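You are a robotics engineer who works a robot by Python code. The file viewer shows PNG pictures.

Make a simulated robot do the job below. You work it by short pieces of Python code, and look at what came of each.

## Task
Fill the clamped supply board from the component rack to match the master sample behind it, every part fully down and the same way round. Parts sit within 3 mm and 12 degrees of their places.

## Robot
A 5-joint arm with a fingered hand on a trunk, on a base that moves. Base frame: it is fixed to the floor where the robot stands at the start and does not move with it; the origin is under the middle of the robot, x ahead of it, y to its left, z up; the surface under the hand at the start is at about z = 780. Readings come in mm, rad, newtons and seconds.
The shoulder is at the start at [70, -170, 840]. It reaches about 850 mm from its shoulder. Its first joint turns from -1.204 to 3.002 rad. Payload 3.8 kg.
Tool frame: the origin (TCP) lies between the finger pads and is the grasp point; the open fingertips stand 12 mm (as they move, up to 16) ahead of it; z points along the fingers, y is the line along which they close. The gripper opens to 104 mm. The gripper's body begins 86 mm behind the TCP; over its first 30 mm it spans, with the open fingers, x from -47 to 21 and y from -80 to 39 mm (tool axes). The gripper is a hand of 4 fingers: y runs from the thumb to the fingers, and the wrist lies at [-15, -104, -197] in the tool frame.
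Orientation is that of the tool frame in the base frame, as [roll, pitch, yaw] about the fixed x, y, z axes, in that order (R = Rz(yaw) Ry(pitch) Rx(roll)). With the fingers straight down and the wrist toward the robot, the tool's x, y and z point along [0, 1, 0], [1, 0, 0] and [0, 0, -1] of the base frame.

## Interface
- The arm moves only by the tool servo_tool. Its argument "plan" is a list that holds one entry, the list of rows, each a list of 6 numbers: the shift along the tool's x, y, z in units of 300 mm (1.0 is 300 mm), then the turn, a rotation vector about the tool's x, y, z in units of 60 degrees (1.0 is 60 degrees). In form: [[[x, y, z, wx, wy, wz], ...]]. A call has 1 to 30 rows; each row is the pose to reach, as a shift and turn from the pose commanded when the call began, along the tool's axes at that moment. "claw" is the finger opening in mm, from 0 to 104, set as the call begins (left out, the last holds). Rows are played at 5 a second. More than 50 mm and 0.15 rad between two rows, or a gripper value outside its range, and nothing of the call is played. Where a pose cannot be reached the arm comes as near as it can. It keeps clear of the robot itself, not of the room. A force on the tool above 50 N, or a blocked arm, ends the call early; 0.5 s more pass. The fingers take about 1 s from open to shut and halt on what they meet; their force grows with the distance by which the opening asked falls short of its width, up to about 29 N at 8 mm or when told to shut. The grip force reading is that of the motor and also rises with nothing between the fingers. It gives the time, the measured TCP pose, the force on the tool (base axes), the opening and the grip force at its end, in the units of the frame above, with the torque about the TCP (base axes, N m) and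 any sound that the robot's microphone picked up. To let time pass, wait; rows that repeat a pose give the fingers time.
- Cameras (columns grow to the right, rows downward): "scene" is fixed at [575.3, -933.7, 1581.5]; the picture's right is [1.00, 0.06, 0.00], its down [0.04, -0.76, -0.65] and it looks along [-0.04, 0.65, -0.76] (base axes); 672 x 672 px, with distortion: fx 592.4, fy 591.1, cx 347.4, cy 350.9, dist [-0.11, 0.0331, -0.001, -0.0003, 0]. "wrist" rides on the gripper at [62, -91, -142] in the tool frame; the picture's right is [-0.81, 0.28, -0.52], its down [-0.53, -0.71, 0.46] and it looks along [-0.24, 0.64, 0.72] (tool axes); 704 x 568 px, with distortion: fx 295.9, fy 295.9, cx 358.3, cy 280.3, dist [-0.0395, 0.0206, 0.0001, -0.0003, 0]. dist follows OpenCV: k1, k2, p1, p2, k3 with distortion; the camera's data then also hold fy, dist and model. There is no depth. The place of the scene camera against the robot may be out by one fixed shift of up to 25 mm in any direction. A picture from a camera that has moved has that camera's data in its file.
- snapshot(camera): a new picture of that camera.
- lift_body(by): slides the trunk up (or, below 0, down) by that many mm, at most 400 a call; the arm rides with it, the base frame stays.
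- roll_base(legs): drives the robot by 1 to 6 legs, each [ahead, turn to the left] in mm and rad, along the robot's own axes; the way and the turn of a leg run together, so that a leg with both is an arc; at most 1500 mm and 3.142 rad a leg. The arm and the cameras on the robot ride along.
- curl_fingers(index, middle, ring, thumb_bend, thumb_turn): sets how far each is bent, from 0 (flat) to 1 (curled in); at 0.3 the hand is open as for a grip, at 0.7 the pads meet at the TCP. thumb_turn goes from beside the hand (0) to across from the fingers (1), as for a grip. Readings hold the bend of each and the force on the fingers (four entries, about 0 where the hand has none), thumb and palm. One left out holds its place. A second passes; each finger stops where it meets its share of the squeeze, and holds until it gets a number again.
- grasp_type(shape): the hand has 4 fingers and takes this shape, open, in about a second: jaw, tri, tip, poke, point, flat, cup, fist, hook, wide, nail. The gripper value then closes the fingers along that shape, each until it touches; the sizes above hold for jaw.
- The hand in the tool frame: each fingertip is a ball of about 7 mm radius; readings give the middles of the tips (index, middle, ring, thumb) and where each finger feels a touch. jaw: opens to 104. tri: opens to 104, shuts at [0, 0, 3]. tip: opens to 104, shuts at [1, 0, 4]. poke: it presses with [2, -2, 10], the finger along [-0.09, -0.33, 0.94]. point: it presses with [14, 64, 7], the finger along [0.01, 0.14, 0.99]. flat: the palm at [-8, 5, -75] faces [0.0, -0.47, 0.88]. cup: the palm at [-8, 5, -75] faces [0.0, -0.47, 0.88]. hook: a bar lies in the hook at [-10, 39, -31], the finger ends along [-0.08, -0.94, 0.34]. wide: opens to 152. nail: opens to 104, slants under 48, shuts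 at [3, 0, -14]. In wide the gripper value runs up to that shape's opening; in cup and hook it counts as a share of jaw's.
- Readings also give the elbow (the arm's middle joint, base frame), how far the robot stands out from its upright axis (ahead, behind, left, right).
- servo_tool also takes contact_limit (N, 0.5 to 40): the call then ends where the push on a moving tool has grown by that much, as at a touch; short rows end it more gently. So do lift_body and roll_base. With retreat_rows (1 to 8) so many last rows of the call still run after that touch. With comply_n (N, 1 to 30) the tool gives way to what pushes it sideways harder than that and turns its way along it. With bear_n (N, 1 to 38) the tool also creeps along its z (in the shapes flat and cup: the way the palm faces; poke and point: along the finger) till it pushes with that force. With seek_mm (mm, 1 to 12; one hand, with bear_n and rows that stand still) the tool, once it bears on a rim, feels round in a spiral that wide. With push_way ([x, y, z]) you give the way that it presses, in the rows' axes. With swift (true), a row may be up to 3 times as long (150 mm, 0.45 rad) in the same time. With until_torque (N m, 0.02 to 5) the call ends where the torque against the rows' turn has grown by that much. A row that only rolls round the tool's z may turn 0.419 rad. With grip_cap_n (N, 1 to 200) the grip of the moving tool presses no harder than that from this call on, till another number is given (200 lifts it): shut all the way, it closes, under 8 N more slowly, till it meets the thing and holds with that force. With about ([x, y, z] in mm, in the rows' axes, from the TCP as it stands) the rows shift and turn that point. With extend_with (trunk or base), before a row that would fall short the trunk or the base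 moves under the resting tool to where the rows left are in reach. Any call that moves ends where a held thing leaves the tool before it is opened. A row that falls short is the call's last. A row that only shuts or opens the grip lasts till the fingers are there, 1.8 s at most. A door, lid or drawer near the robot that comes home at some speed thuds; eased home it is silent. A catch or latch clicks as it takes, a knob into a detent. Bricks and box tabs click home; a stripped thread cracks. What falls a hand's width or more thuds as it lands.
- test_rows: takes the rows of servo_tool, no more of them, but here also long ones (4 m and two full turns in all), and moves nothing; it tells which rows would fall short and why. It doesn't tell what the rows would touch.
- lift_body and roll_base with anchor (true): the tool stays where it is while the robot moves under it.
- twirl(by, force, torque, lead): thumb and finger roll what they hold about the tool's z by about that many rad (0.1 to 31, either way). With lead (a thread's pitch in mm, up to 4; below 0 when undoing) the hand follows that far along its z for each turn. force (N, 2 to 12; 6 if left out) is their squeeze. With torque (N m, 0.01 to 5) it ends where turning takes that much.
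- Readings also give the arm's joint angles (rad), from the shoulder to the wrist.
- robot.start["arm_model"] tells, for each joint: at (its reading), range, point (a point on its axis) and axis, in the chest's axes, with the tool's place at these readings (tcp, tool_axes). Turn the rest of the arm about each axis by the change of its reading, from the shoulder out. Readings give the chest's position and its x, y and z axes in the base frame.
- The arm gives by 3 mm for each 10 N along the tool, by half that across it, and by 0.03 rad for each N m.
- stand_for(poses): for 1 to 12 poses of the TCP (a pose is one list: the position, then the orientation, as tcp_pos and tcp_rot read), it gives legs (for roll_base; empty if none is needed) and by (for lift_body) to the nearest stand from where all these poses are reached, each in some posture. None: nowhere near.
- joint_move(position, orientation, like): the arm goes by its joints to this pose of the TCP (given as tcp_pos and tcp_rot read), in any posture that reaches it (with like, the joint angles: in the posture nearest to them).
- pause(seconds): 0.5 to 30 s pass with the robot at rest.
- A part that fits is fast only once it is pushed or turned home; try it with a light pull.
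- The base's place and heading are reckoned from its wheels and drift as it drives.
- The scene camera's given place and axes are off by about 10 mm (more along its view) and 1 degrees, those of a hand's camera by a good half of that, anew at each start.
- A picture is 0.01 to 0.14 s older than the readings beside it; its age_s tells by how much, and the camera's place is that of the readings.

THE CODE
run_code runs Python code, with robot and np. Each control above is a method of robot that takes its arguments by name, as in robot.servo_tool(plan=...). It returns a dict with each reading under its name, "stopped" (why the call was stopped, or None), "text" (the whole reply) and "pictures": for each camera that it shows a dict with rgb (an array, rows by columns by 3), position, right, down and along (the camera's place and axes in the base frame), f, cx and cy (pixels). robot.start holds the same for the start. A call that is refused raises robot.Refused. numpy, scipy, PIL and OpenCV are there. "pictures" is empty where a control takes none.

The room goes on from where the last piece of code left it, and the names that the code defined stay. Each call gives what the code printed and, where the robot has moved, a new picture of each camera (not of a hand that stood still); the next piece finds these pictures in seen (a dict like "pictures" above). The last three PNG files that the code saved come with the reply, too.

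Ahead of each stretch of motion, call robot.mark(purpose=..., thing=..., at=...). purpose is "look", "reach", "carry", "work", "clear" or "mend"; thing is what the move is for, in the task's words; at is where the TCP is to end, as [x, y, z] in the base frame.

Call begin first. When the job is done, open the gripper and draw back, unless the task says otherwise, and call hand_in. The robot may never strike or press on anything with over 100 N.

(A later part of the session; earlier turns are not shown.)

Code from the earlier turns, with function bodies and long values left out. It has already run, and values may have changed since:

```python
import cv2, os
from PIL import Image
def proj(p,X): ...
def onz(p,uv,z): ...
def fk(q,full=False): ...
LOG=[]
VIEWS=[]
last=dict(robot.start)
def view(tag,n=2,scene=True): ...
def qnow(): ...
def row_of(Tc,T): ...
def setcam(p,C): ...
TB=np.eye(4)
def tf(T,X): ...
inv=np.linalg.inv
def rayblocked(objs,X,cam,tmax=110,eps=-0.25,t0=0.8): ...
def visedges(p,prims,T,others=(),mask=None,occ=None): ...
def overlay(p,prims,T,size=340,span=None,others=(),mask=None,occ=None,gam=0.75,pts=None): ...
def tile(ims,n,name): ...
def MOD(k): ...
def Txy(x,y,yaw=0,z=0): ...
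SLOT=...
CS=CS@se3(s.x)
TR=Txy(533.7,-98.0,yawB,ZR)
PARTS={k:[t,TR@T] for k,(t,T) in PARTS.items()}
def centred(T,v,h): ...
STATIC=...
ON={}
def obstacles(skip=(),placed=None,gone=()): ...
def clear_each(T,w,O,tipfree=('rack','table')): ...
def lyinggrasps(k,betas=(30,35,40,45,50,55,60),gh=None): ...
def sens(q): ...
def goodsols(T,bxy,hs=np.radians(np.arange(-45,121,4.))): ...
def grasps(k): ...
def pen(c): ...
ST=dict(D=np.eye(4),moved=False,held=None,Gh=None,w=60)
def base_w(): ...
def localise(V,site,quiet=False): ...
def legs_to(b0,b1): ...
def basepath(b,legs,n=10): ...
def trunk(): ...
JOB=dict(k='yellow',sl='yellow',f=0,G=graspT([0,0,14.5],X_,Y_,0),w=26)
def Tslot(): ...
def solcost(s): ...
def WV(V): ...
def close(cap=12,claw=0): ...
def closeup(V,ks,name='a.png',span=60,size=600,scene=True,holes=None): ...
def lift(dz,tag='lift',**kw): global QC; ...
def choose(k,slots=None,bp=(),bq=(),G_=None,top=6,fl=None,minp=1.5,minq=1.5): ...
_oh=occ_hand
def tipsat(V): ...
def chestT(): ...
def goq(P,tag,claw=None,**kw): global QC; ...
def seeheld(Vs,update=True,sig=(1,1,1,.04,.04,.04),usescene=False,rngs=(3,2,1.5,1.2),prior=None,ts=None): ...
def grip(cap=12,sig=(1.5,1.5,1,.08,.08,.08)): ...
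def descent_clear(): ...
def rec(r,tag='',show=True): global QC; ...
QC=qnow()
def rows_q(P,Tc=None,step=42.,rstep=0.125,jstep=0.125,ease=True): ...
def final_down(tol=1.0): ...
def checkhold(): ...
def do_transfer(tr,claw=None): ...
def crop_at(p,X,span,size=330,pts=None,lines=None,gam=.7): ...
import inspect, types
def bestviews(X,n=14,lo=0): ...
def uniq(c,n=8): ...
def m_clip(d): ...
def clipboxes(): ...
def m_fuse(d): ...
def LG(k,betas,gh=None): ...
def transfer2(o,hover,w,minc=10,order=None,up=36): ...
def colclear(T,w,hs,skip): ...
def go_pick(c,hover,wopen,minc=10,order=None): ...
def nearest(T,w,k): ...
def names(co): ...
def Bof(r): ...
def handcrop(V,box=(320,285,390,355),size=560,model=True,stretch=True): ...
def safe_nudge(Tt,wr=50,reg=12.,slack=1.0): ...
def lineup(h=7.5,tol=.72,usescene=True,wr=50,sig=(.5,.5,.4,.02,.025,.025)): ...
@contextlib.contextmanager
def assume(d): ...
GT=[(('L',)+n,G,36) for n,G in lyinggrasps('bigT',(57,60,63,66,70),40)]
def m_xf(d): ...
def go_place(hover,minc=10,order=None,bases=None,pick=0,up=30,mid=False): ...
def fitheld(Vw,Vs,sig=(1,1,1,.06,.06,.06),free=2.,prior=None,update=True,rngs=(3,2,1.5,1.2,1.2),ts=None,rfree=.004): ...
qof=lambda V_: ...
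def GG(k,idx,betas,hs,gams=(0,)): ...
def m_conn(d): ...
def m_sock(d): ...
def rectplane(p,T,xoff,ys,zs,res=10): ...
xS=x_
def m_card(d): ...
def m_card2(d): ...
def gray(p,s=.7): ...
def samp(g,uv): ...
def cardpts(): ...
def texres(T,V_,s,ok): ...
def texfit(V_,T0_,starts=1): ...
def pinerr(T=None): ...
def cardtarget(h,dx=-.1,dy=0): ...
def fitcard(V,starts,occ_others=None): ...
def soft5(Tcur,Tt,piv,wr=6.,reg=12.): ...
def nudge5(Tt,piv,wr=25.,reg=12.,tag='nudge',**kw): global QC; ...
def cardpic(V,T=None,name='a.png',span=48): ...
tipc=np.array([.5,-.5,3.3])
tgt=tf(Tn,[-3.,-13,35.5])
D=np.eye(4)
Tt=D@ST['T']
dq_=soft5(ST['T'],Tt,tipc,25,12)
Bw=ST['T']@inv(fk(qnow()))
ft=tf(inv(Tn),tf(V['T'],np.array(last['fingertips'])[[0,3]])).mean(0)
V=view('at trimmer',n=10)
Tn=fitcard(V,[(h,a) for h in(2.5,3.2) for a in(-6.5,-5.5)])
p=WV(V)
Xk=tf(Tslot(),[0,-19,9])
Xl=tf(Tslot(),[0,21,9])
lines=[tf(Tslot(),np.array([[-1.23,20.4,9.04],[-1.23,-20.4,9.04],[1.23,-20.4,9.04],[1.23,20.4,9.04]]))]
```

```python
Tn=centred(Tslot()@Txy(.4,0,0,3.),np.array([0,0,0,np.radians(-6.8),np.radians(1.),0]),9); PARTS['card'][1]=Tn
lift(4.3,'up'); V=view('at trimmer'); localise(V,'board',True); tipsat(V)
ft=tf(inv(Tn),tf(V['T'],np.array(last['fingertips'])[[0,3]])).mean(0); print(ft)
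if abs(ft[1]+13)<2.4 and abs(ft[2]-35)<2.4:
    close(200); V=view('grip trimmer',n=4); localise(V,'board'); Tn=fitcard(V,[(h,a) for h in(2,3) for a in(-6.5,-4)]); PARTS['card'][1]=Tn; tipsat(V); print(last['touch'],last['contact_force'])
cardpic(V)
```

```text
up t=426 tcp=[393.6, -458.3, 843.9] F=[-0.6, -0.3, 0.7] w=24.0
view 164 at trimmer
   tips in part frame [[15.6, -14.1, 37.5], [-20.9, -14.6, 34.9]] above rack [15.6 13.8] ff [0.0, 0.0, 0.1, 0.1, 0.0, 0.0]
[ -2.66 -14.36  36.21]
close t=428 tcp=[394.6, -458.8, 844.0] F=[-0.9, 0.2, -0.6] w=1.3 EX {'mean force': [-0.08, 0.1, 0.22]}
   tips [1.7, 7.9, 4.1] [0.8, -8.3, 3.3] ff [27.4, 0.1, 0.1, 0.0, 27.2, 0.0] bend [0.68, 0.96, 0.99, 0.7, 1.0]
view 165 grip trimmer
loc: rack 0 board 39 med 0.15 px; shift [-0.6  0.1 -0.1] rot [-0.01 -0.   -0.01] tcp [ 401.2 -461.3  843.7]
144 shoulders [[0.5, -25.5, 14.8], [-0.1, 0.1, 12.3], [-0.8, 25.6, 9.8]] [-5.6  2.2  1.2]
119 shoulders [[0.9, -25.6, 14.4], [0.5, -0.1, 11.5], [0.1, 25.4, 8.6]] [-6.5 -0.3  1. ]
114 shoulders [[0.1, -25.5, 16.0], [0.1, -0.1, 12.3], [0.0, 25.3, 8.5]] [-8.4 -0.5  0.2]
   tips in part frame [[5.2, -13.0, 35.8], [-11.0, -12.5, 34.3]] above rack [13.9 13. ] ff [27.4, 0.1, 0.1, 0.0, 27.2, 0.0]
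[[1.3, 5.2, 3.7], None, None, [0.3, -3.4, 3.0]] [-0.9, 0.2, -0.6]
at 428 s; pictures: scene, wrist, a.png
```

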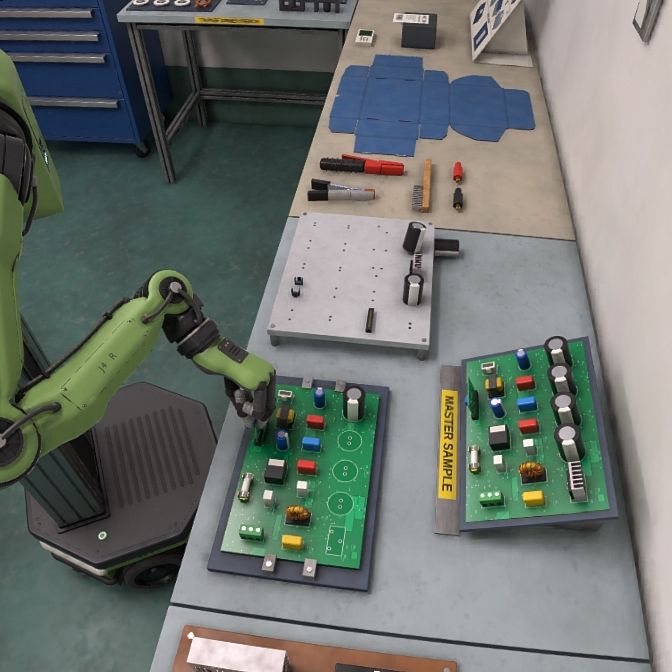

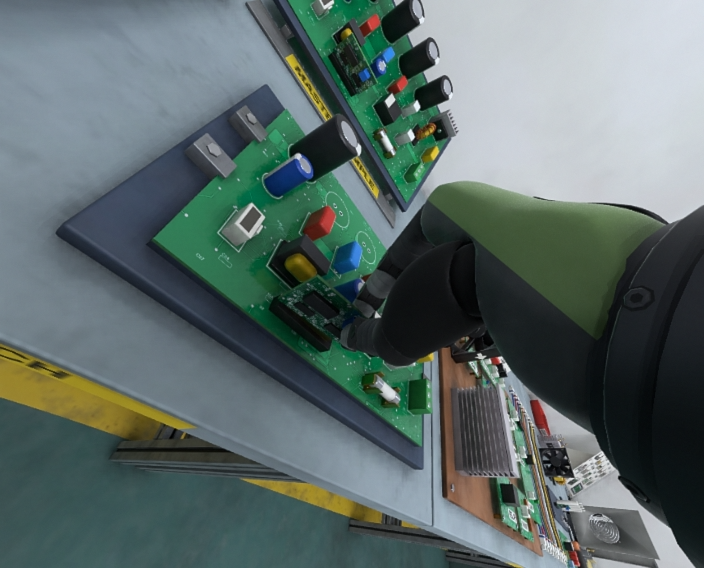

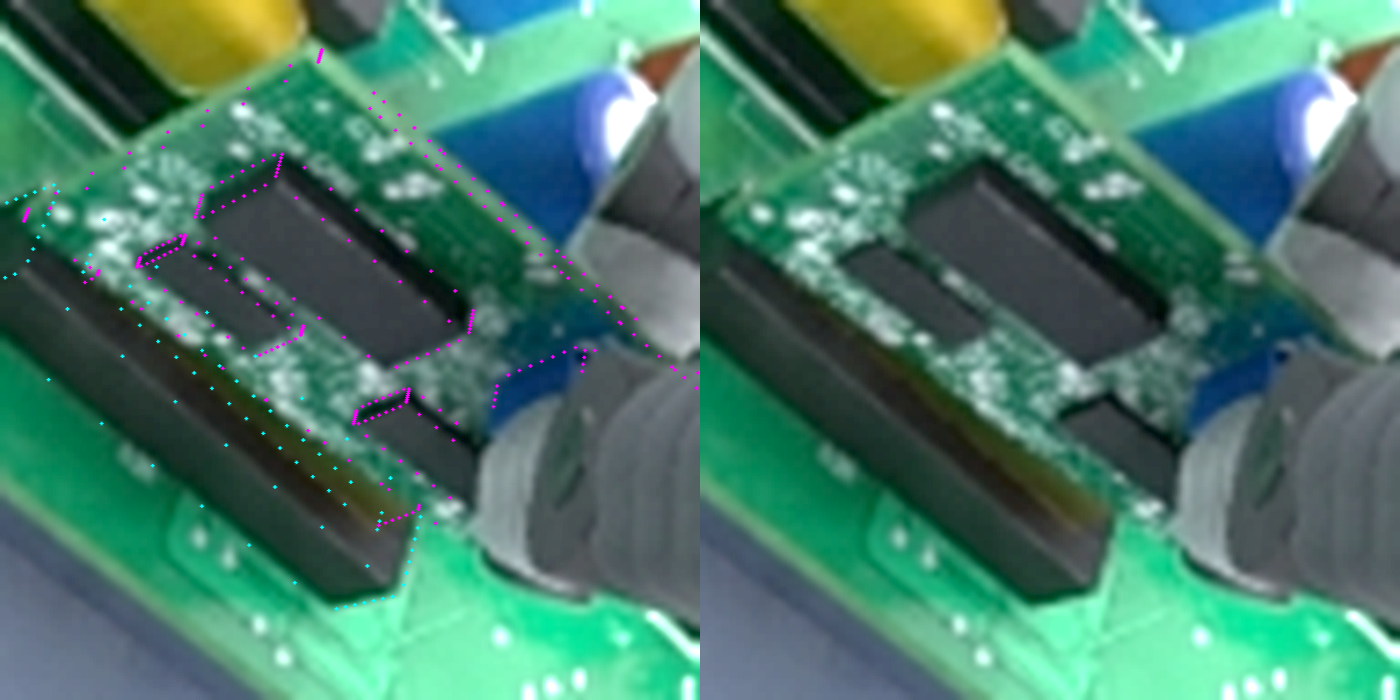

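```python
ST['held']='card'; ST['Gh']=inv(Tn)@V['T']
robot.mark(purpose='work',thing='control card',at=(ST['T'][:3,3]+[0,-3,-5]).round().tolist())
tipc=np.array([1.,0,3.6]); D=np.eye(4); D[:3,3]=Tslot()[:3,:3]@np.array([-.5,-3.8,-13.]); Tt=D@ST['T']
dq_=soft5(ST['T'],Tt,tipc,25,12); rows=[row_of(fk(QC),fk(QC+s*dq_)).tolist() for s in(.25,.5,.75,1,1)]
r=rec(robot.servo_tool(plan=[rows],contact_limit=26),'press'); QC=qnow() if r['stopped'] else QC+dq_; print(last.get('heard'))
V=view('in card',n=4); localise(V,'board'); Tn=fitcard(V,[(h,a) for h in(0,1.5,3) for a in(-6,-3,0,3,6)]); ST['Gh']=inv(Tn)@V['T']; PARTS['card'][1]=Tn; cardpic(V); tipsat(V); print(last['touch'],last['contact_force'],last['ft_torque'])
```

```text
soft5 [-0.01 -0.01 -0.03  0.04 -0.  ] err mm [ 0.06 -0.03  0.06] deg [ 0.37  1.   -0.29]
press t=429 tcp=[392.1, -460.6, 836.1] F=[1.4, -3.8, 17.8] w=1.4 EX {'heard': 'snap'}
snap
view 166 in card
loc: rack 0 board 40 med 0.11 px; shift [ 0.3 -0.1  1. ] rot [-0.    0.   -0.01] tcp [ 399.3 -463.   837.1]
149 shoulders [[-0.3, -25.4, 9.3], [-0.4, 0.3, 9.1], [-0.4, 26.0, 8.9]] [-0.4  0.2  0.1]
148 shoulders [[-0.3, -25.4, 9.3], [-0.4, 0.3, 9.1], [-0.5, 26.0, 9.0]] [-0.3  0.2  0.1]
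145 shoulders [[0.1, -25.2, 8.7], [-0.5, 0.5, 9.3], [-1.1, 26.2, 9.8]] [ 1.2 -0.1  1.3]
   tips in part frame [[5.8, -13.5, 33.6], [-10.1, -13.6, 33.9]] above rack [7.7 8.1] ff [29.7, 0.0, 0.1, 0.1, 28.0, 0.0]
[[1.4, 6.0, 4.4], None, None, [-1.0, -1.9, 3.3]] [1.4, -3.8, 17.8] [-0.03, -0.14, -0.06]
at 429 s; pictures: scene, wrist, a.png
```

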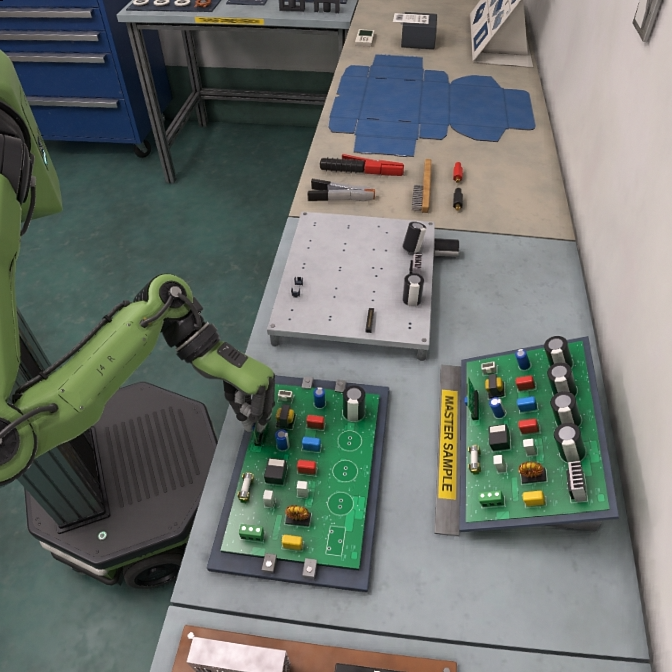

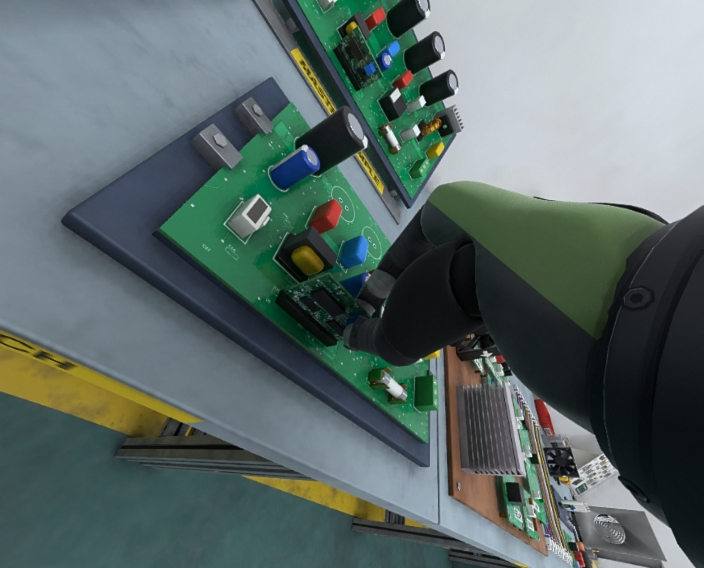

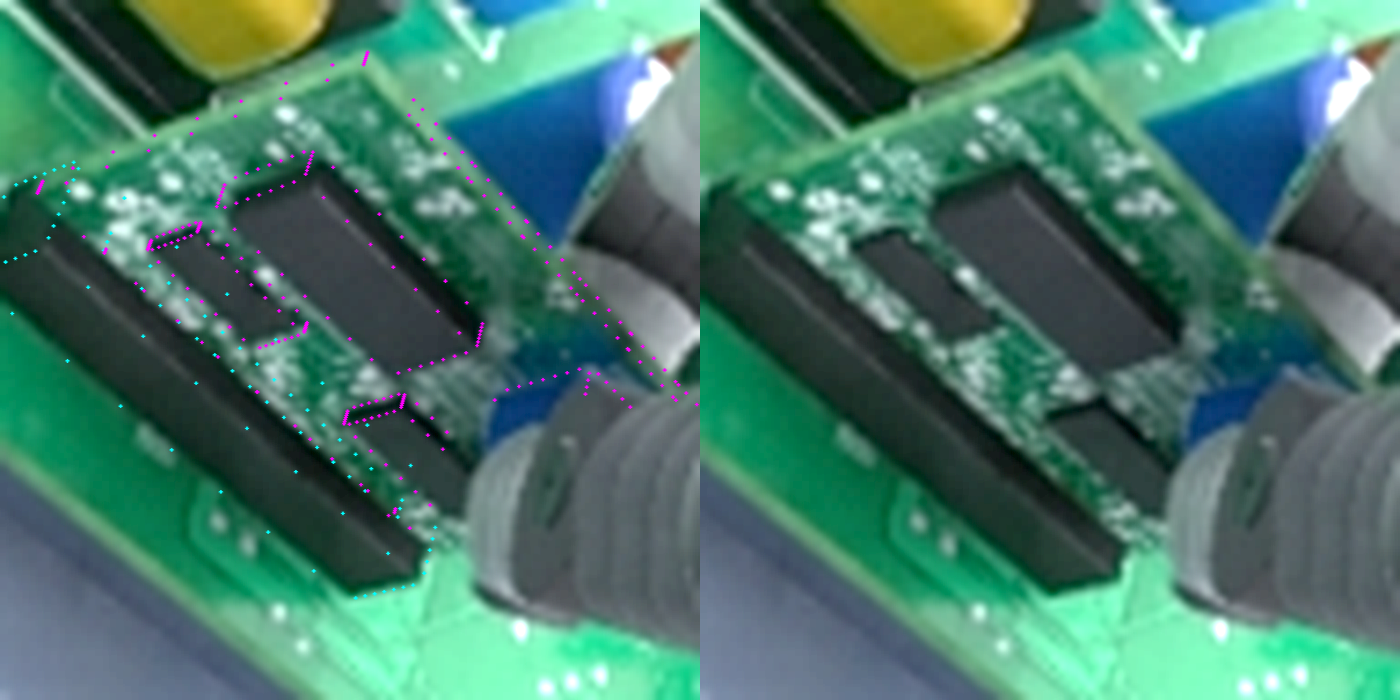

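```python
robot.mark(purpose='clear',thing='control card',at=(ST['T'][:3,3]+[0,0,45]).round().tolist())
r=rec(robot.servo_tool(plan=[[row_of(fk(QC),fk(QC-.55*dq_)).tolist()]],claw=22,grip_cap_n=15),'open'); QC=QC-.55*dq_; ST['held']=None; PARTS['card'][1]=Tslot(); ON['card']='card'
V=view('released card',n=4); localise(V,'board',True); Tn=fitcard(V,[(0,0),(1,-2),(1,2)]); cardpic(V,Tn)
for k in('bigA','bigC','bigT','heat'):
    X_=tf(PARTS[k][1],[0,0,25]); print(k,PARTS[k][1][:3,3].round(1)); bestviews(X_,10)
```

```text
open t=430 tcp=[393.7, -459.0, 838.0] F=[0.6, 0.4, 1.0] w=7.7
view 167 released card
157 shoulders [[0.3, -25.1, 8.6], [-0.3, 0.6, 9.2], [-0.9, 26.3, 9.7]] [1.2 1.4 1.4]
156 shoulders [[0.0, -25.3, 8.9], [-0.1, 0.4, 9.0], [-0.3, 26.1, 9.0]] [0.1 1.5 0.4]
153 shoulders [[-0.1, -25.3, 9.0], [-0.1, 0.4, 8.9], [-0.2, 26.1, 8.8]] [-0.2  1.5  0.1]
bigA [632.8 -31.3 831. ]
[(200, 113), (201, 112), (219, 102), (237, 111), (322, 65), (336, 66), (354, 79), (354, 78), (355, 20), (355, 21)]
bigC [ 634.9 -169.4  826.3]
[(189, 87), (189, 88), (211, 150), (211, 149), (222, 86), (225, 65), (228, 151), (240, 148), (244, 66), (266, 103)]
bigT [682.9  19.5 797.4]
[]
heat [ 639.5 -103.9  826.3]
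[(208, 150), (208, 149), (216, 49), (216, 48), (226, 151), (231, 104), (231, 105), (233, 103), (234, 47), (237, 148)]
at 430 s; pictures: scene, wrist, a.png
```

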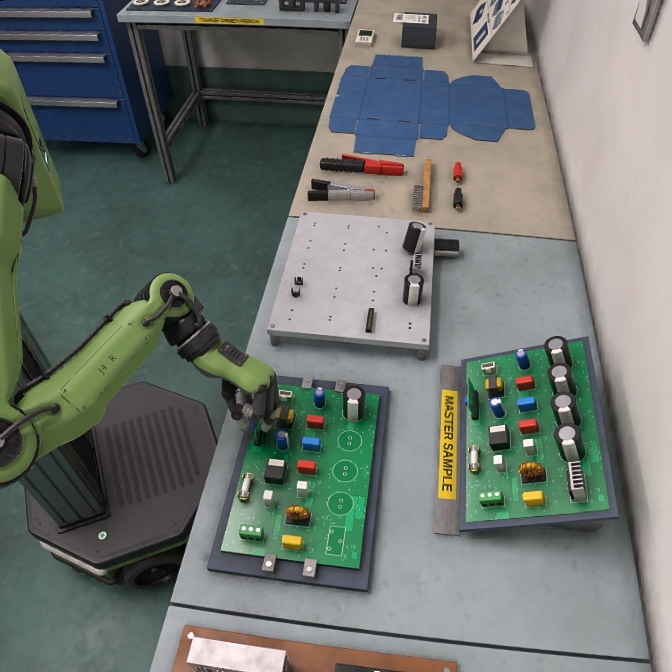

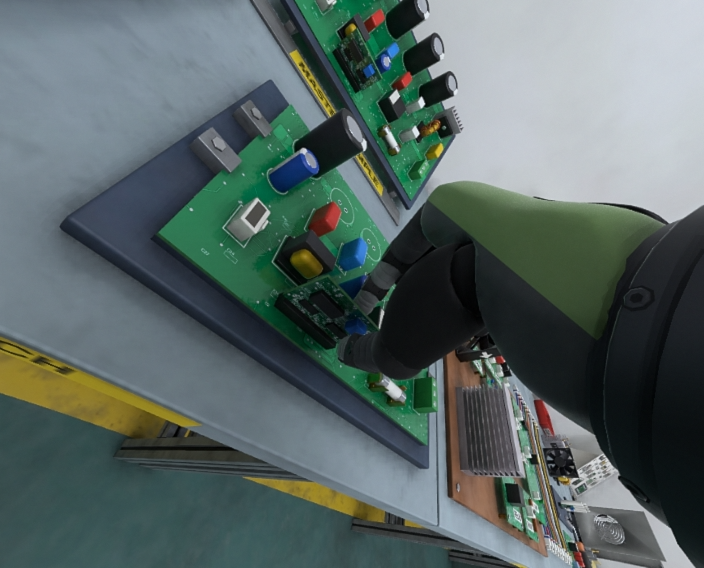

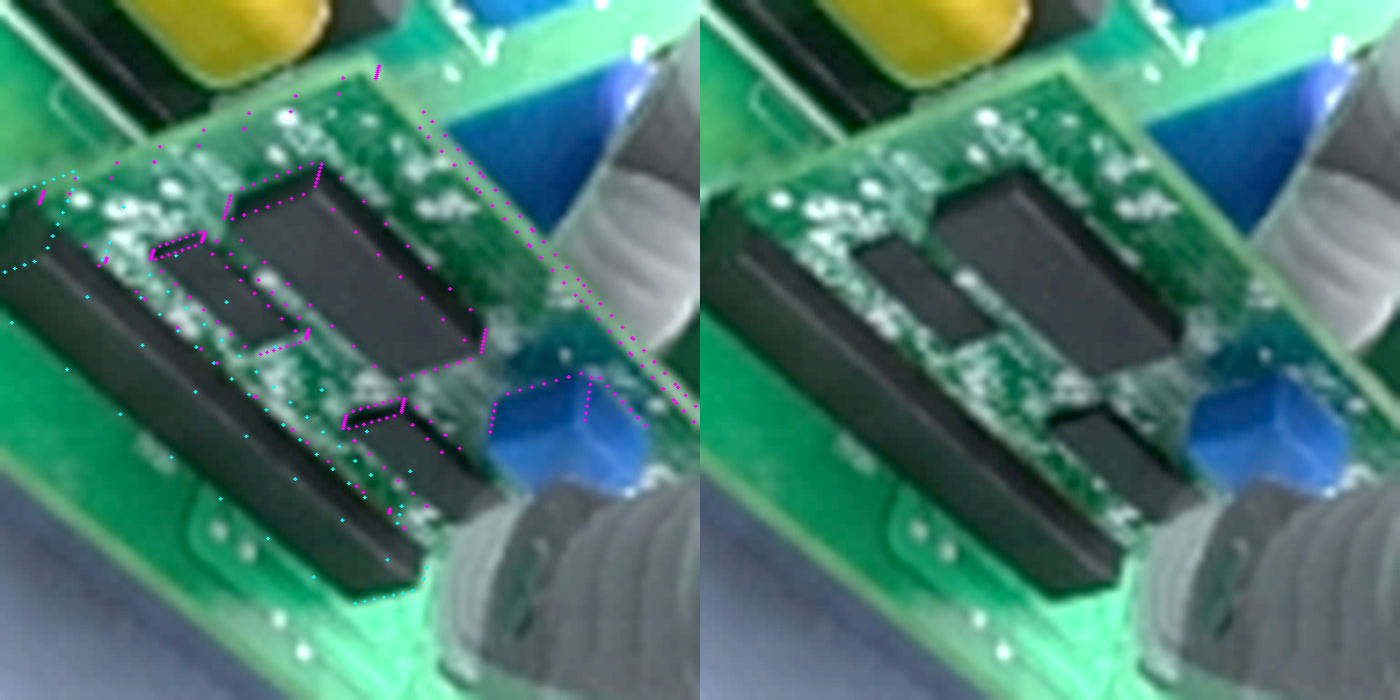

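```python
print(base_w(), last['stands out'])
print({k:[(p_['c'].round(),p_['h'].round()) for p_ in STATIC[k][0] if p_['t']=='box'] for k in('table','wall','stuff')}, STATIC['table'][1].round(2))
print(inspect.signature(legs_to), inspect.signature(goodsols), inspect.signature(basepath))
def feas(k,sl,G_,b,minp=2,minq=2):
    t,T_=PARTS[k]; hs=np.radians(np.arange(-45,131,3.)); best=None
    Op=obstacles(skip=[k])
    for n,G,w in G_:
        Tp=T_@G; Tq=TB@SLOT[sl][1]@G; cp=min(clear_each(Tp,w+6,Op).values()); cq=min(clear_each(Tq,w+6,Op,tipfree=('pcb',)).values())
        if cp<minp or cq<minq: continue
        A=goodsols(Tp,b,hs); B_=goodsols(Tq,b,hs)
        if not len(A) or not len(B_): continue
        c=min(solcost(s)+solcost(u)+np.abs(s[1:6]-u[1:6]).max()*1.3+abs(s[6]-u[6])/60 for s in A for u in B_)+.6*float(pen(cp))+float(pen(cq))
        if best is None or c<best[0]: best=(round(float(c),1),n,round(float(cp),1),round(float(cq),1))
    return best
GH_=GG('heat',(0,),(-20,0,15,30),(33,)); GB=lambda k:grasps(k)
for b in[(-58,-233),(30,-230),(20,-160),(50,-160),(50,-110),(20,-110),(50,-60)]:
    print(b,'T3',feas('bigT','cap3',GT,b),'heat',feas('heat','heat',GH_,b))
    with assume({'bigT':'cap3'}):
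        print('      C2',feas('bigC','cap2',GB('bigC'),b),'A2',feas('bigA','cap2',GB('bigA'),b))
    with assume({'bigT':'cap3','bigC':'cap2'}): print('      heat later',feas('heat','heat',GH_,b))
    with assume({'bigT':'cap3','bigC':'cap2','heat':'heat'}): print('      A4',feas('bigA','cap4',GB('bigA'),b))
```

```text
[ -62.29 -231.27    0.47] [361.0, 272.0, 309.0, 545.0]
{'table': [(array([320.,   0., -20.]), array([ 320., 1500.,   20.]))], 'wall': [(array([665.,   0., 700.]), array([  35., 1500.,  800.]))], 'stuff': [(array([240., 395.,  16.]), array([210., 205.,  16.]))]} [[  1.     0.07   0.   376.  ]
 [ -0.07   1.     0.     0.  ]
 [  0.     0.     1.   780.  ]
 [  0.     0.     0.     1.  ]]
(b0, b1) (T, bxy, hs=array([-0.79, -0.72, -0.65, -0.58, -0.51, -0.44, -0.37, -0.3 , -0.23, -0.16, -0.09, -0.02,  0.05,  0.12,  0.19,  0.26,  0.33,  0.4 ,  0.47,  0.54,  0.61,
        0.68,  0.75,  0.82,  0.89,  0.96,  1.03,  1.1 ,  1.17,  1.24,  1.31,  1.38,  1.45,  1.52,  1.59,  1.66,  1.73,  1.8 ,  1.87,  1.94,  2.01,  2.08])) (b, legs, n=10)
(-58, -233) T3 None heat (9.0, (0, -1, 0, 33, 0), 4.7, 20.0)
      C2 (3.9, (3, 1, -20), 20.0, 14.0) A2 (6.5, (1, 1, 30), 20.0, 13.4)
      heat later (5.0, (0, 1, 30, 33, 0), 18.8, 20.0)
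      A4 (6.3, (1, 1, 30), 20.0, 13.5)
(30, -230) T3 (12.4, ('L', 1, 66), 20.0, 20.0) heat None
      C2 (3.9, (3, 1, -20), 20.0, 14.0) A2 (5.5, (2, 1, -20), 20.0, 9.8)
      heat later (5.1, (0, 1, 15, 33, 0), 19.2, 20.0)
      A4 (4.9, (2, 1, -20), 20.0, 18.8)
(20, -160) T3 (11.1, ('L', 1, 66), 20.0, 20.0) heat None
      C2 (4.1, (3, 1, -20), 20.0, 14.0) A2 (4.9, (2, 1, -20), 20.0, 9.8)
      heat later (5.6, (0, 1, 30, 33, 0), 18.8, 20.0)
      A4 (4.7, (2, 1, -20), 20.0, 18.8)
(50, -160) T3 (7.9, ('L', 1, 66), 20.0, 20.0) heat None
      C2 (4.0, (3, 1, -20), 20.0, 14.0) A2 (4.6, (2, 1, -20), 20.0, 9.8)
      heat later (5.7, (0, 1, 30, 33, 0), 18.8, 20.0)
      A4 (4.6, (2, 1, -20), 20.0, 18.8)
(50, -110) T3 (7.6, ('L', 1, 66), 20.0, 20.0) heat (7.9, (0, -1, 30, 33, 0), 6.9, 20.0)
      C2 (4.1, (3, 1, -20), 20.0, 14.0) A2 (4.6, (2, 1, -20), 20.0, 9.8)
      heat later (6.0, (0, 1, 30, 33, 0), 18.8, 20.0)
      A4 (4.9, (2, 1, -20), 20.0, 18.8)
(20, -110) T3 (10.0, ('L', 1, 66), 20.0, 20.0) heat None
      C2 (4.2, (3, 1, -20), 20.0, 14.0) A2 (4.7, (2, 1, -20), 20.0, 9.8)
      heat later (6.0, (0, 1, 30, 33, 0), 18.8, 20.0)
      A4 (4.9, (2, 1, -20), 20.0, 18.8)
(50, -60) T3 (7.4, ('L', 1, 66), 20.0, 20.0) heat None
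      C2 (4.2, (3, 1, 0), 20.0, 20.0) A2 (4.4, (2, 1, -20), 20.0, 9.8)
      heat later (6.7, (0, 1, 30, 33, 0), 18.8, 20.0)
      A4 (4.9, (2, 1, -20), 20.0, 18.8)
at 430 s; pictures: none, as the robot has not moved
```

```python
tile([VIEWS[i]['w']['rgb'] for i in(138,118,154,114)],2,'a.png')
ps=setcam(VIEWS[128]['s'],CS); im=np.array(Image.fromarray(ps['rgb']).crop((0,330,300,630)).resize((900,900),Image.LANCZOS)); 
r_=VIEWS[128]['r']; print(r_['robot x, y, heading'],r_['stands out'],robot.start['stands out'])
bx,by,bh=r_['robot x, y, heading']
for z,col in((200,(255,0,255)),(300,(0,255,255))):
    for R_ in(272,309):
        P_=np.array([[bx+6+R_*np.cos(t_),by+R_*np.sin(t_),z] for t_ in np.linspace(0,2*np.pi,90)])
        for u in proj(ps,P_): cv2.circle(im,(int(u[0]*3),int((u[1]-330)*3)),2,col,-1)
Image.fromarray(im).save('b.png')
print(sorted({(round(r_['robot x, y, heading'][0],-1),round(r_['robot x, y, heading'][1],-1)) for t,r_ in LOG}), min(r_['stands out'][0] for t,r_ in LOG),min(r_['stands out'][3] for t,r_ in LOG))
```

```text
[-67.1, -228.5, 1.244] [449.0, 272.0, 309.0, 509.0] [672.0, 272.0, 309.0, 309.0]
[(-70.0, -230.0), (-60.0, -230.0), (0.0, -0.0)] 272.0 309.0
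at 430 s; pictures: a.png, b.png
```

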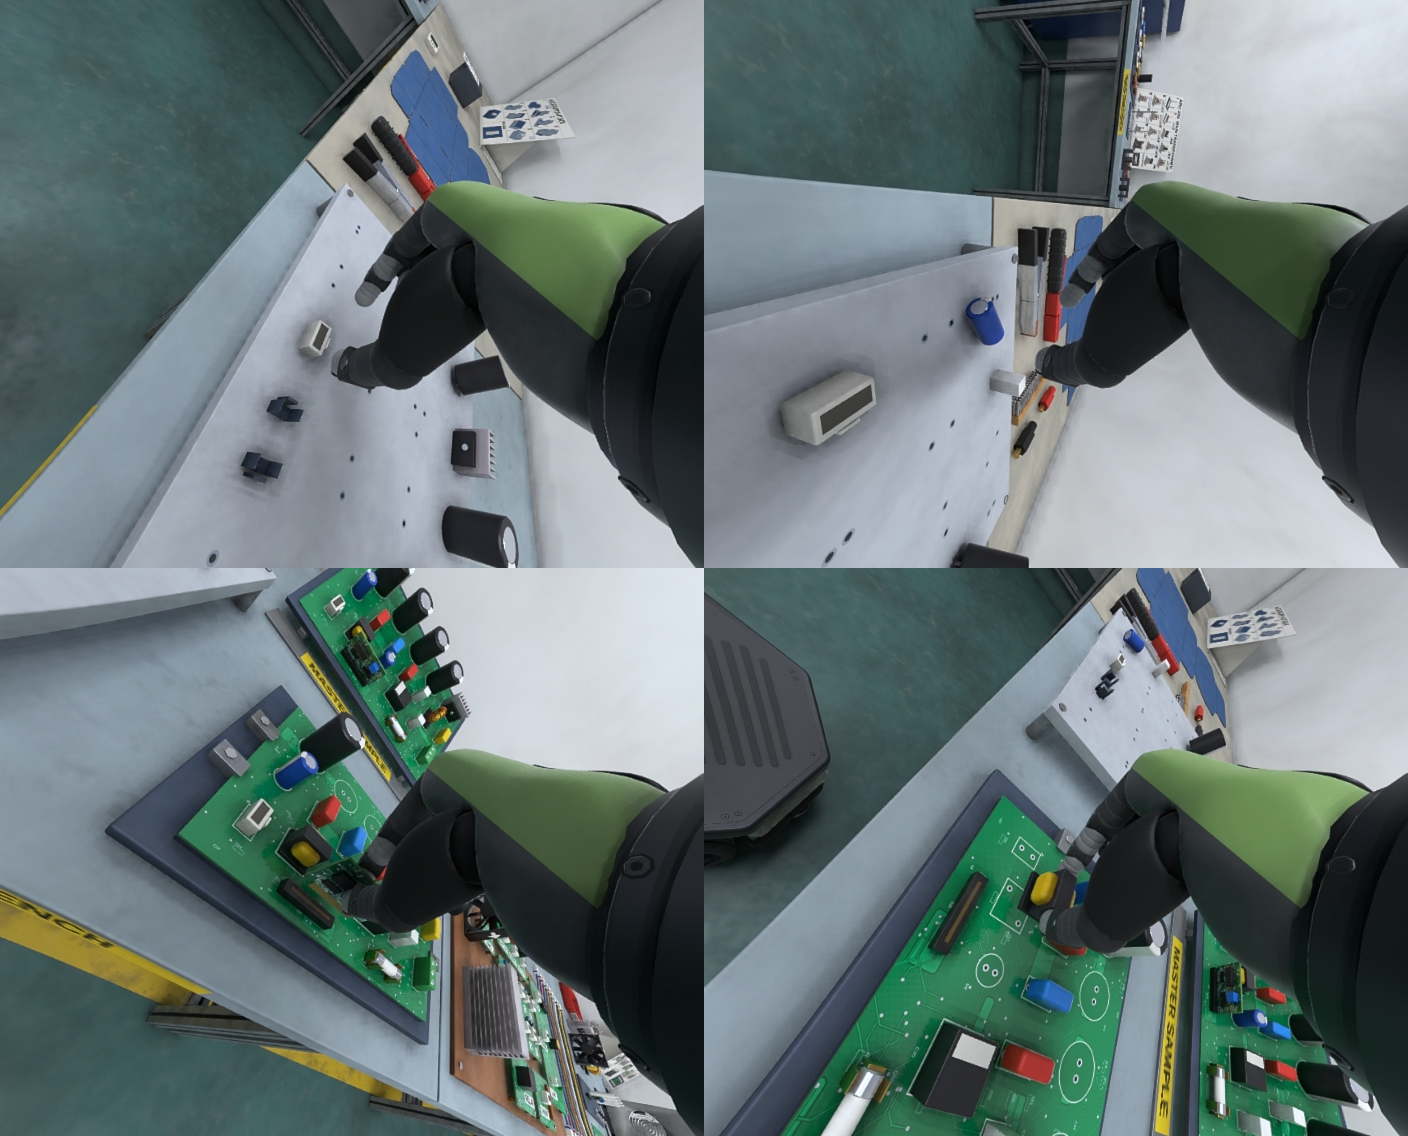

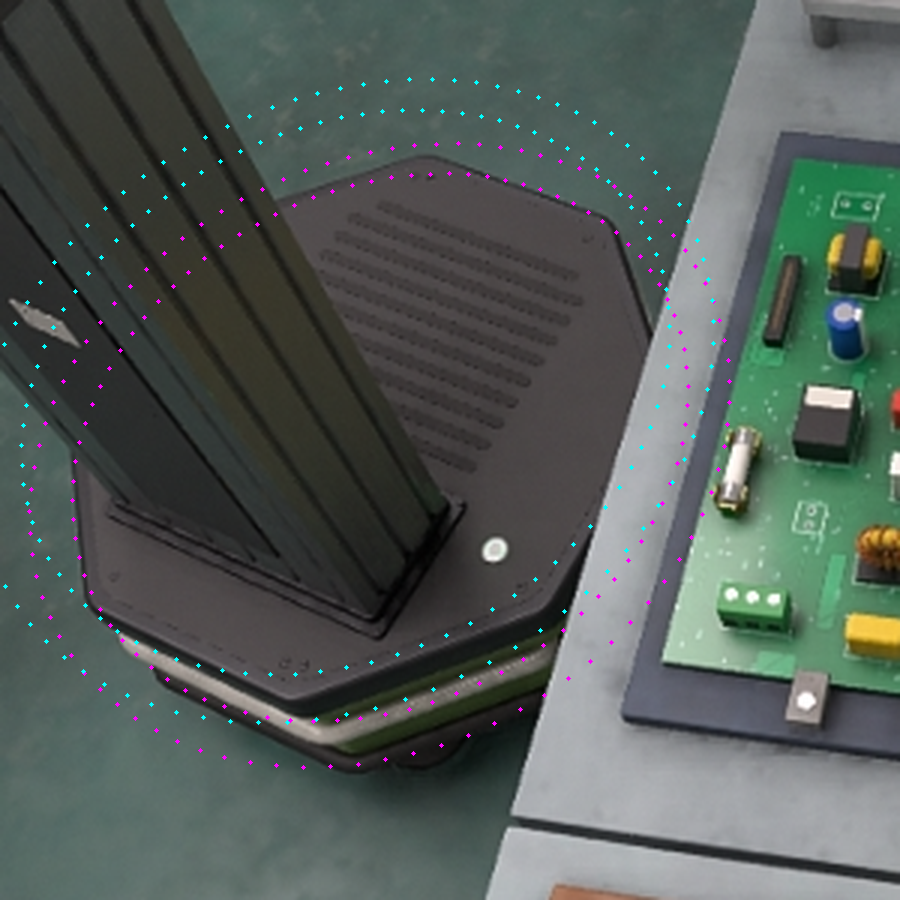

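```python
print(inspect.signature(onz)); 
print('leg foot',onz(WV(VIEWS[138]),(148,335),0), onz(WV(VIEWS[139]),(148,335),0),'right leg',onz(WV(VIEWS[154]),(150,450),0))
Xt=tf(PARTS['bigT'][1],[0,0,30]); c=[]
for i,v in enumerate(VIEWS):
    if 'T' not in v: continue
    p=WV(v); P_=tf(PARTS['bigT'][1],[[0,-17,45],[0,0,50],[0,-17,20]]); d=np.linalg.norm(Xt-p['position']); u=proj(p,Xt)[0]
    if (Xt-p['position'])@np.array(p['along'])>.5*d and 15<u[0]<690 and 15<u[1]<555:
        vis=(_oh(v,1)(p,P_)>0)&~rayblocked([STATIC['rack']],P_,np.array(p['position']))
        if vis.any(): c.append((d,i))
c.sort(); c=uniq(c,7); print(c)
oth=[STATIC['rack']]
ims=[overlay(WV(VIEWS[i]),MOD('big'),PARTS['bigT'][1],330,others=oth,occ=_oh(VIEWS[i],1)) for d,i in c]+[overlay(setcam(VIEWS[167]['s'],CS),MOD('big'),PARTS['bigT'][1],330,others=oth)]
tile(ims,4,'a.png'); print(MOD('big')[0], inv(TR)@PARTS['bigT'][1], STATIC['rack'][0])
```

```text
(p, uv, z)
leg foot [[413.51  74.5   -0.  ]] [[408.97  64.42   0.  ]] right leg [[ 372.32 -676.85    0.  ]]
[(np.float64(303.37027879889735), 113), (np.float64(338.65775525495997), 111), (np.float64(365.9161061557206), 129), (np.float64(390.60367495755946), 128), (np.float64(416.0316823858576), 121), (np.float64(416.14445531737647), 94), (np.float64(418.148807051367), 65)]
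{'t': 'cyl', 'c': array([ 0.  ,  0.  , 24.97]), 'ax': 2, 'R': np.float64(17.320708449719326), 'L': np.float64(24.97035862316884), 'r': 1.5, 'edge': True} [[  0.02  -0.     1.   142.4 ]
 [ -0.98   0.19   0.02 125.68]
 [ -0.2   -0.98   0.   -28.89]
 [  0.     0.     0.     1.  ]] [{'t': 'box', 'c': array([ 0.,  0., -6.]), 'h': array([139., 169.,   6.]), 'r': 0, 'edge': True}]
at 430 s; pictures: a.png
```

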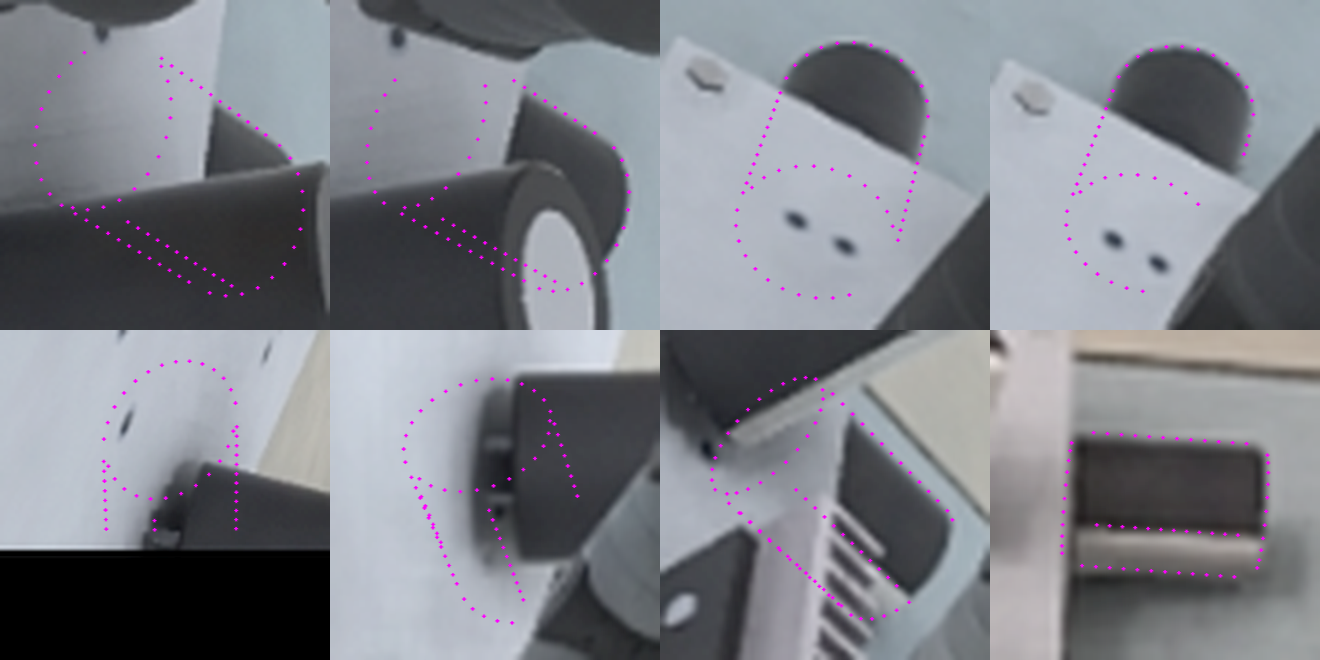

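```python
GT=[(('L',)+n,G,35) for n,G in lyinggrasps('bigT',(60,63,66,69,72),39)]
ch=choose('bigT',['cap3'],bp=[(50,-160),(55,-140),(50,-120),(60,-150)],G_=GT,top=6,minp=5,minq=5)
for c in ch[:3]: print(c['o'],sens(c['o']['q']))
print(legs_to(base_w(),ch[0]['o']['b']))
c=ch[0]; Tp=PARTS['bigT'][1]@c['G']; print(Tp.round(2)); print({k:round(float(v),1) for k,v in colclear(Tp,48,np.arange(0,100,10),['bigT']).items() if v<60})
Tq=TB@SLOT['cap3'][1]@c['G']; print(Tq.round(2)); print({k:round(float(v),1) for k,v in colclear(Tq,44,np.arange(0,60,10),['bigT']).items() if v<60})
```

```text
0 c20.7 ('L', 1, 63) cap3 f0 clr table 20.0 / pcb 20.0 | [  60. -150.] h81 [-0.92  1.56  0.7   1.32  1.75] z1125 -> [  60. -150.] h-3 [-0.51  1.39  2.04  0.   -0.1 ] z1124
1 c21.6 ('L', 1, 60) cap3 f0 clr table 20.0 / pcb 20.0 | [  60. -150.] h81 [-0.9   1.57  0.65  1.42  1.8 ] z1101 -> [  60. -150.] h-3 [-0.52  1.46  2.05 -0.   -0.01] z1122
{'b': array([  60.  , -150.  ,    1.41]), 'q': array([-0.92,  1.56,  0.7 ,  1.32,  1.75]), 'z': np.float64(1125.0577902873606), 'legs': [[147.16573222353742, 0.232121950156837], [0.0, 0.7111032470175043]]} (array([0.02, 0.03, 0.05, 0.07, 0.03]), np.float64(20.134880722961967))
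{'b': array([  60.  , -150.  ,    1.41]), 'q': array([-0.9 ,  1.57,  0.65,  1.42,  1.8 ]), 'z': np.float64(1101.2774272729841), 'legs': [[147.16573222353742, 0.232121950156837], [0.0, 0.7111032470175043]]} (array([0.02, 0.03, 0.06, 0.07, 0.03]), np.float64(22.74743863242457))
[[147.16573222353742, 0.232121950156837], [0.0, 0.7111032470175043]]
[[ -0.89   0.03  -0.45 723.73]
 [  0.03   1.     0.01  18.47]
 [  0.45   0.    -0.89 800.38]
 [  0.     0.     0.     1.  ]]
{'table': 20.0, 'rack': 20.0, 'bigA': 54.8}
[[  -0.44    0.25    0.86  536.01]
 [   0.11    0.97   -0.22 -509.32]
 [  -0.89    0.     -0.45  841.09]
 [   0.      0.      0.      1.  ]]
{'table': 20.0, 'rack': 20.0, 'pcb': 31.2, 'bclips': 32.4, 'xfmr': 41.4, 'toroid': 42.0, 'relay': 40.9, 'card': 42.5, 'whiteS': 48.3, 'fuse': 36.7, 'redA': 30.1, 'redB': 32.5, 'bluef': 25.9, 'term': 58.3, 'whiteL': 21.2, 'blue1': 28.8, 'blue2': 59.3, 'bigB': 40.6}
at 430 s; pictures: none, as the robot has not moved
```

```python
GT=[(('L',)+n,G,35) for n,G in lyinggrasps('bigT',(62,63,64,65,66),40)]
ch=choose('bigT',['cap3'],bp=[(50,-140)],G_=GT,top=5,minp=5,minq=5)
c=ch[0]; JOB.clear(); JOB.update(c); last=rec(robot.pause(seconds=.5),'') if False else last
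print(trunk(),c['o'])
for od in('ab','ba'):
    try:
        tr=transfer2(c['o'],70,50,15,od,70); print(od,tr['down'],np.array(tr['P']).round(2))
    except Exception as e: print(od,e)
```

```text
0 c20.7 ('L', 1, 66) cap3 f0 clr table 20.0 / pcb 20.0 | [  50. -140.] h78 [-0.92  1.61  0.74  1.27  1.73] z1119 -> [  50. -140.] h-3 [-0.47  1.37  2.01  0.04 -0.14] z1117
1 c21.0 ('L', 1, 65) cap3 f0 clr table 20.0 / pcb 20.0 | [  50. -140.] h78 [-0.91  1.62  0.72  1.3   1.74] z1111 -> [  50. -140.] h-3 [-0.48  1.39  2.01  0.03 -0.11] z1116
2 c21.2 ('L', 1, 64) cap3 f0 clr table 20.0 / pcb 20.0 | [  50. -140.] h81 [-0.92  1.56  0.64  1.37  1.74] z1115 -> [  50. -140.] h-3 [-0.48  1.41  2.01  0.03 -0.08] z1115
3 c21.5 ('L', 1, 63) cap3 f0 clr table 20.0 / pcb 20.0 | [  50. -140.] h81 [-0.91  1.57  0.62  1.4   1.76] z1106 -> [  50. -140.] h-3 [-0.49  1.43  2.01  0.03 -0.05] z1114
4 c21.9 ('L', 1, 62) cap3 f0 clr table 20.0 / pcb 20.0 | [  50. -140.] h81 [-0.91  1.57  0.6   1.44  1.77] z1097 -> [  50. -140.] h-3 [-0.49  1.46  2.01  0.03 -0.02] z1113
1193.0 {'b': array([  50.  , -140.  ,    1.36]), 'q': array([-0.92,  1.61,  0.74,  1.27,  1.73]), 'z': np.float64(1118.629405002891), 'legs': [[145.79735575867258, 0.4240229483361011], [0.0, 0.46684237127841044]]}
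transfer: trunk +70 to 1263, hover 144, order ab, clear (49.0, 'card', 2) rows 25 max tcp z 945
ab 74.37059499710904 [[-0.53  1.05  2.44 -1.68  1.12]
 [-0.55  1.17  2.33 -1.46  1.21]
 [-0.57  1.29  2.2  -1.23  1.32]
 [-0.6   1.4   2.05 -0.96  1.42]
 [-0.62  1.5   1.87 -0.63  1.53]
 [-0.66  1.57  1.65 -0.25  1.62]
 [-0.7   1.6   1.43  0.15  1.69]
 [-0.75  1.61  1.24  0.49  1.72]
 [-0.8   1.62  1.06  0.78  1.74]
 [-0.86  1.62  0.9   1.04  1.74]
 [-0.92  1.61  0.74  1.27  1.73]]
transfer: trunk +70 to 1263, hover 144, order ba, clear (35.2, 'bigC', 10) rows 25 max tcp z 945
ba 74.37059499710904 [[-0.53  1.05  2.44 -1.68  1.12]
 [-0.55  1.17  2.33 -1.46  1.21]
 [-0.57  1.29  2.2  -1.23  1.32]
 [-0.6   1.4   2.05 -0.96  1.42]
 [-0.62  1.5   1.87 -0.63  1.53]
 [-0.66  1.57  1.65 -0.25  1.62]
 [-0.7   1.6   1.43  0.15  1.69]
 [-0.75  1.61  1.24  0.49  1.72]
 [-0.8   1.62  1.06  0.78  1.74]
 [-0.86  1.62  0.9   1.04  1.74]
 [-0.92  1.61  0.74  1.27  1.73]]
at 430 s; pictures: none, as the robot has not moved
```

```python
import inspect
p=robot.snapshot(camera='scene')['pictures']['scene']
Image.fromarray(p['rgb']).crop((140,130,560,480)).resize((1260,1050),Image.LANCZOS).save('a.png')
print(QC,qnow(),trunk(),base_w())
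transfer2.__defaults__=(10,None,70)
tr=transfer2(ch[0]['o'],70,50,15,'ab'); print({k:v for k,v in tr.items() if k!='P'}); print(np.array(tr['P']).round(2))
```

```text
[-0.53  1.05  2.44 -1.68  1.12] [-0.54  1.05  2.44 -1.67  1.12] 1193.0 [ -62.29 -231.27    0.47]
transfer: trunk +70 to 1263, hover 144, order ab, clear (49.0, 'card', 2) rows 25 max tcp z 945
{'o': {'b': array([  50.  , -140.  ,    1.36]), 'q': array([-0.92,  1.61,  0.74,  1.27,  1.73]), 'z': np.float64(1118.629405002891), 'legs': [[145.79735575867258, 0.4240229483361011], [0.0, 0.46684237127841044]]}, 'zt': np.float64(1263.0), 'od': 'ab', 'w': 50, 'down': np.float64(74.37059499710904)}
[[-0.53  1.05  2.44 -1.68  1.12]
 [-0.55  1.17  2.33 -1.46  1.21]
 [-0.57  1.29  2.2  -1.23  1.32]
 [-0.6   1.4   2.05 -0.96  1.42]
 [-0.62  1.5   1.87 -0.63  1.53]
 [-0.66  1.57  1.65 -0.25  1.62]
 [-0.7   1.6   1.43  0.15  1.69]
 [-0.75  1.61  1.24  0.49  1.72]
 [-0.8   1.62  1.06  0.78  1.74]
 [-0.86  1.62  0.9   1.04  1.74]
 [-0.92  1.61  0.74  1.27  1.73]]
at 430 s; pictures: a.png
```

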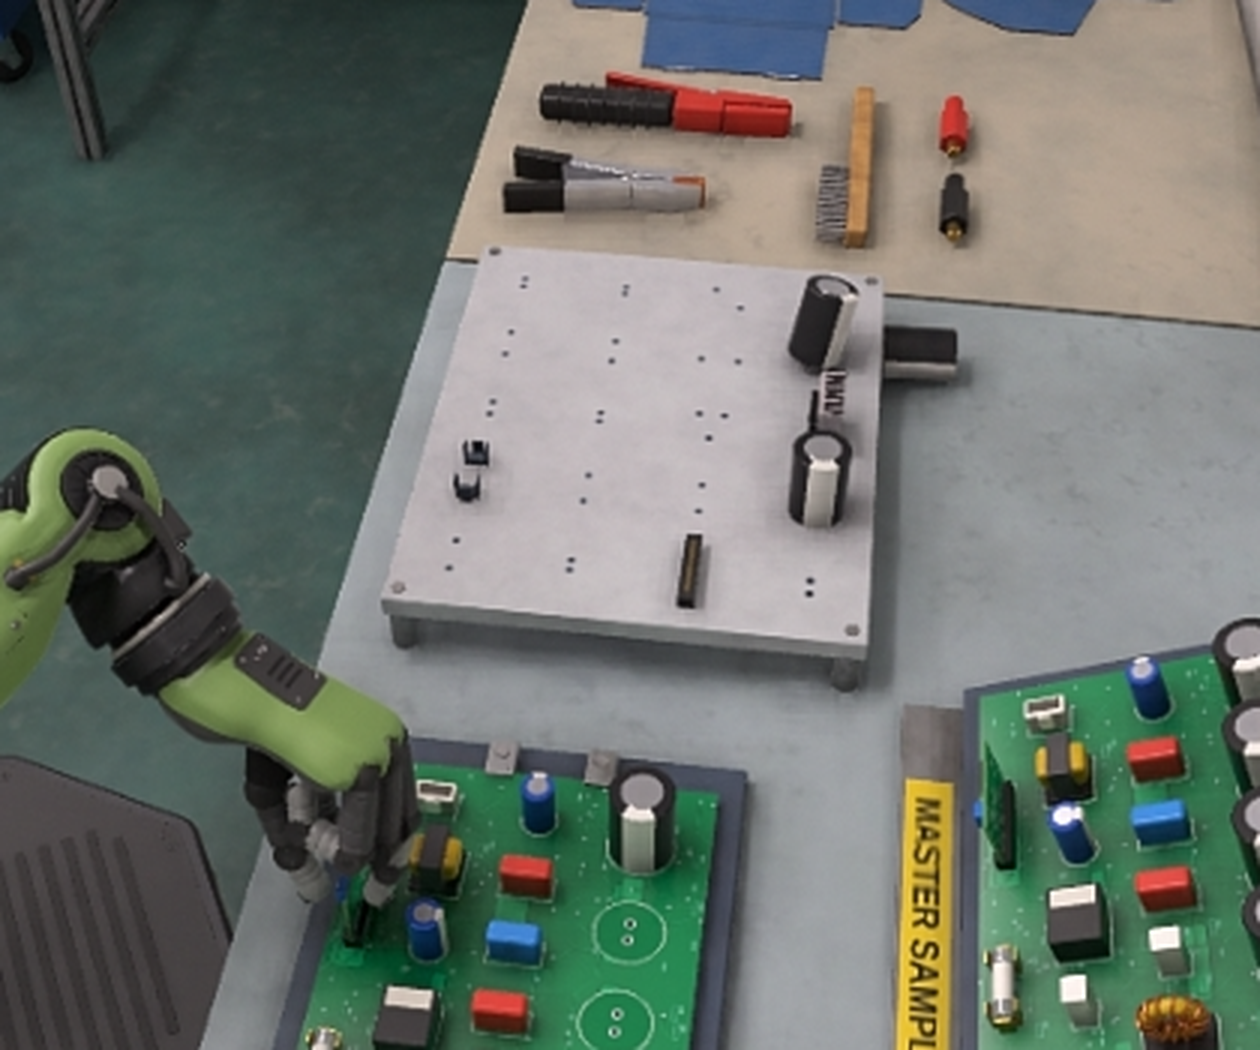

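```python
try:
    V=go_pick(ch[0],70,50,15,'ab')
    closeup(V,['bigT'],span=90)
except Exception as e:
    print('ERR',e); print(last['text'][:600]); print(qnow(),QC,trunk(),base_w())
```

```text
transfer: trunk +70 to 1263, hover 144, order ab, clear (49.0, 'card', 2) rows 25 max tcp z 945
   column {'table': 20.0, 'rack': 20.0}
lift t=431 tcp=[394.5, -459.9, 907.0] F=[0.0, -0.3, -1.0] w=22.5
arm t=436 tcp=[476.8, -656.0, 945.7] F=[0.4, -0.7, 0.4] w=48.4
roll t=440 tcp=[723.8, 7.6, 944.9] F=[0.0, 0.7, -0.3] w=48.4
lower t=441 tcp=[723.6, 7.3, 868.8] F=[0.7, 0.5, 0.7] w=48.4
view 168 hover bigT
loc: rack 9 board 0 med 0.06 px; shift [-3.9 15.   0.6] rot [-0.01  0.05  1.22] tcp [726.2  20.4 869.4]
err mm [ 1.6   1.93 68.9 ] deg [-0.04 -0.11  0.13]
at 441 s; pictures: scene, wrist, a.png
```

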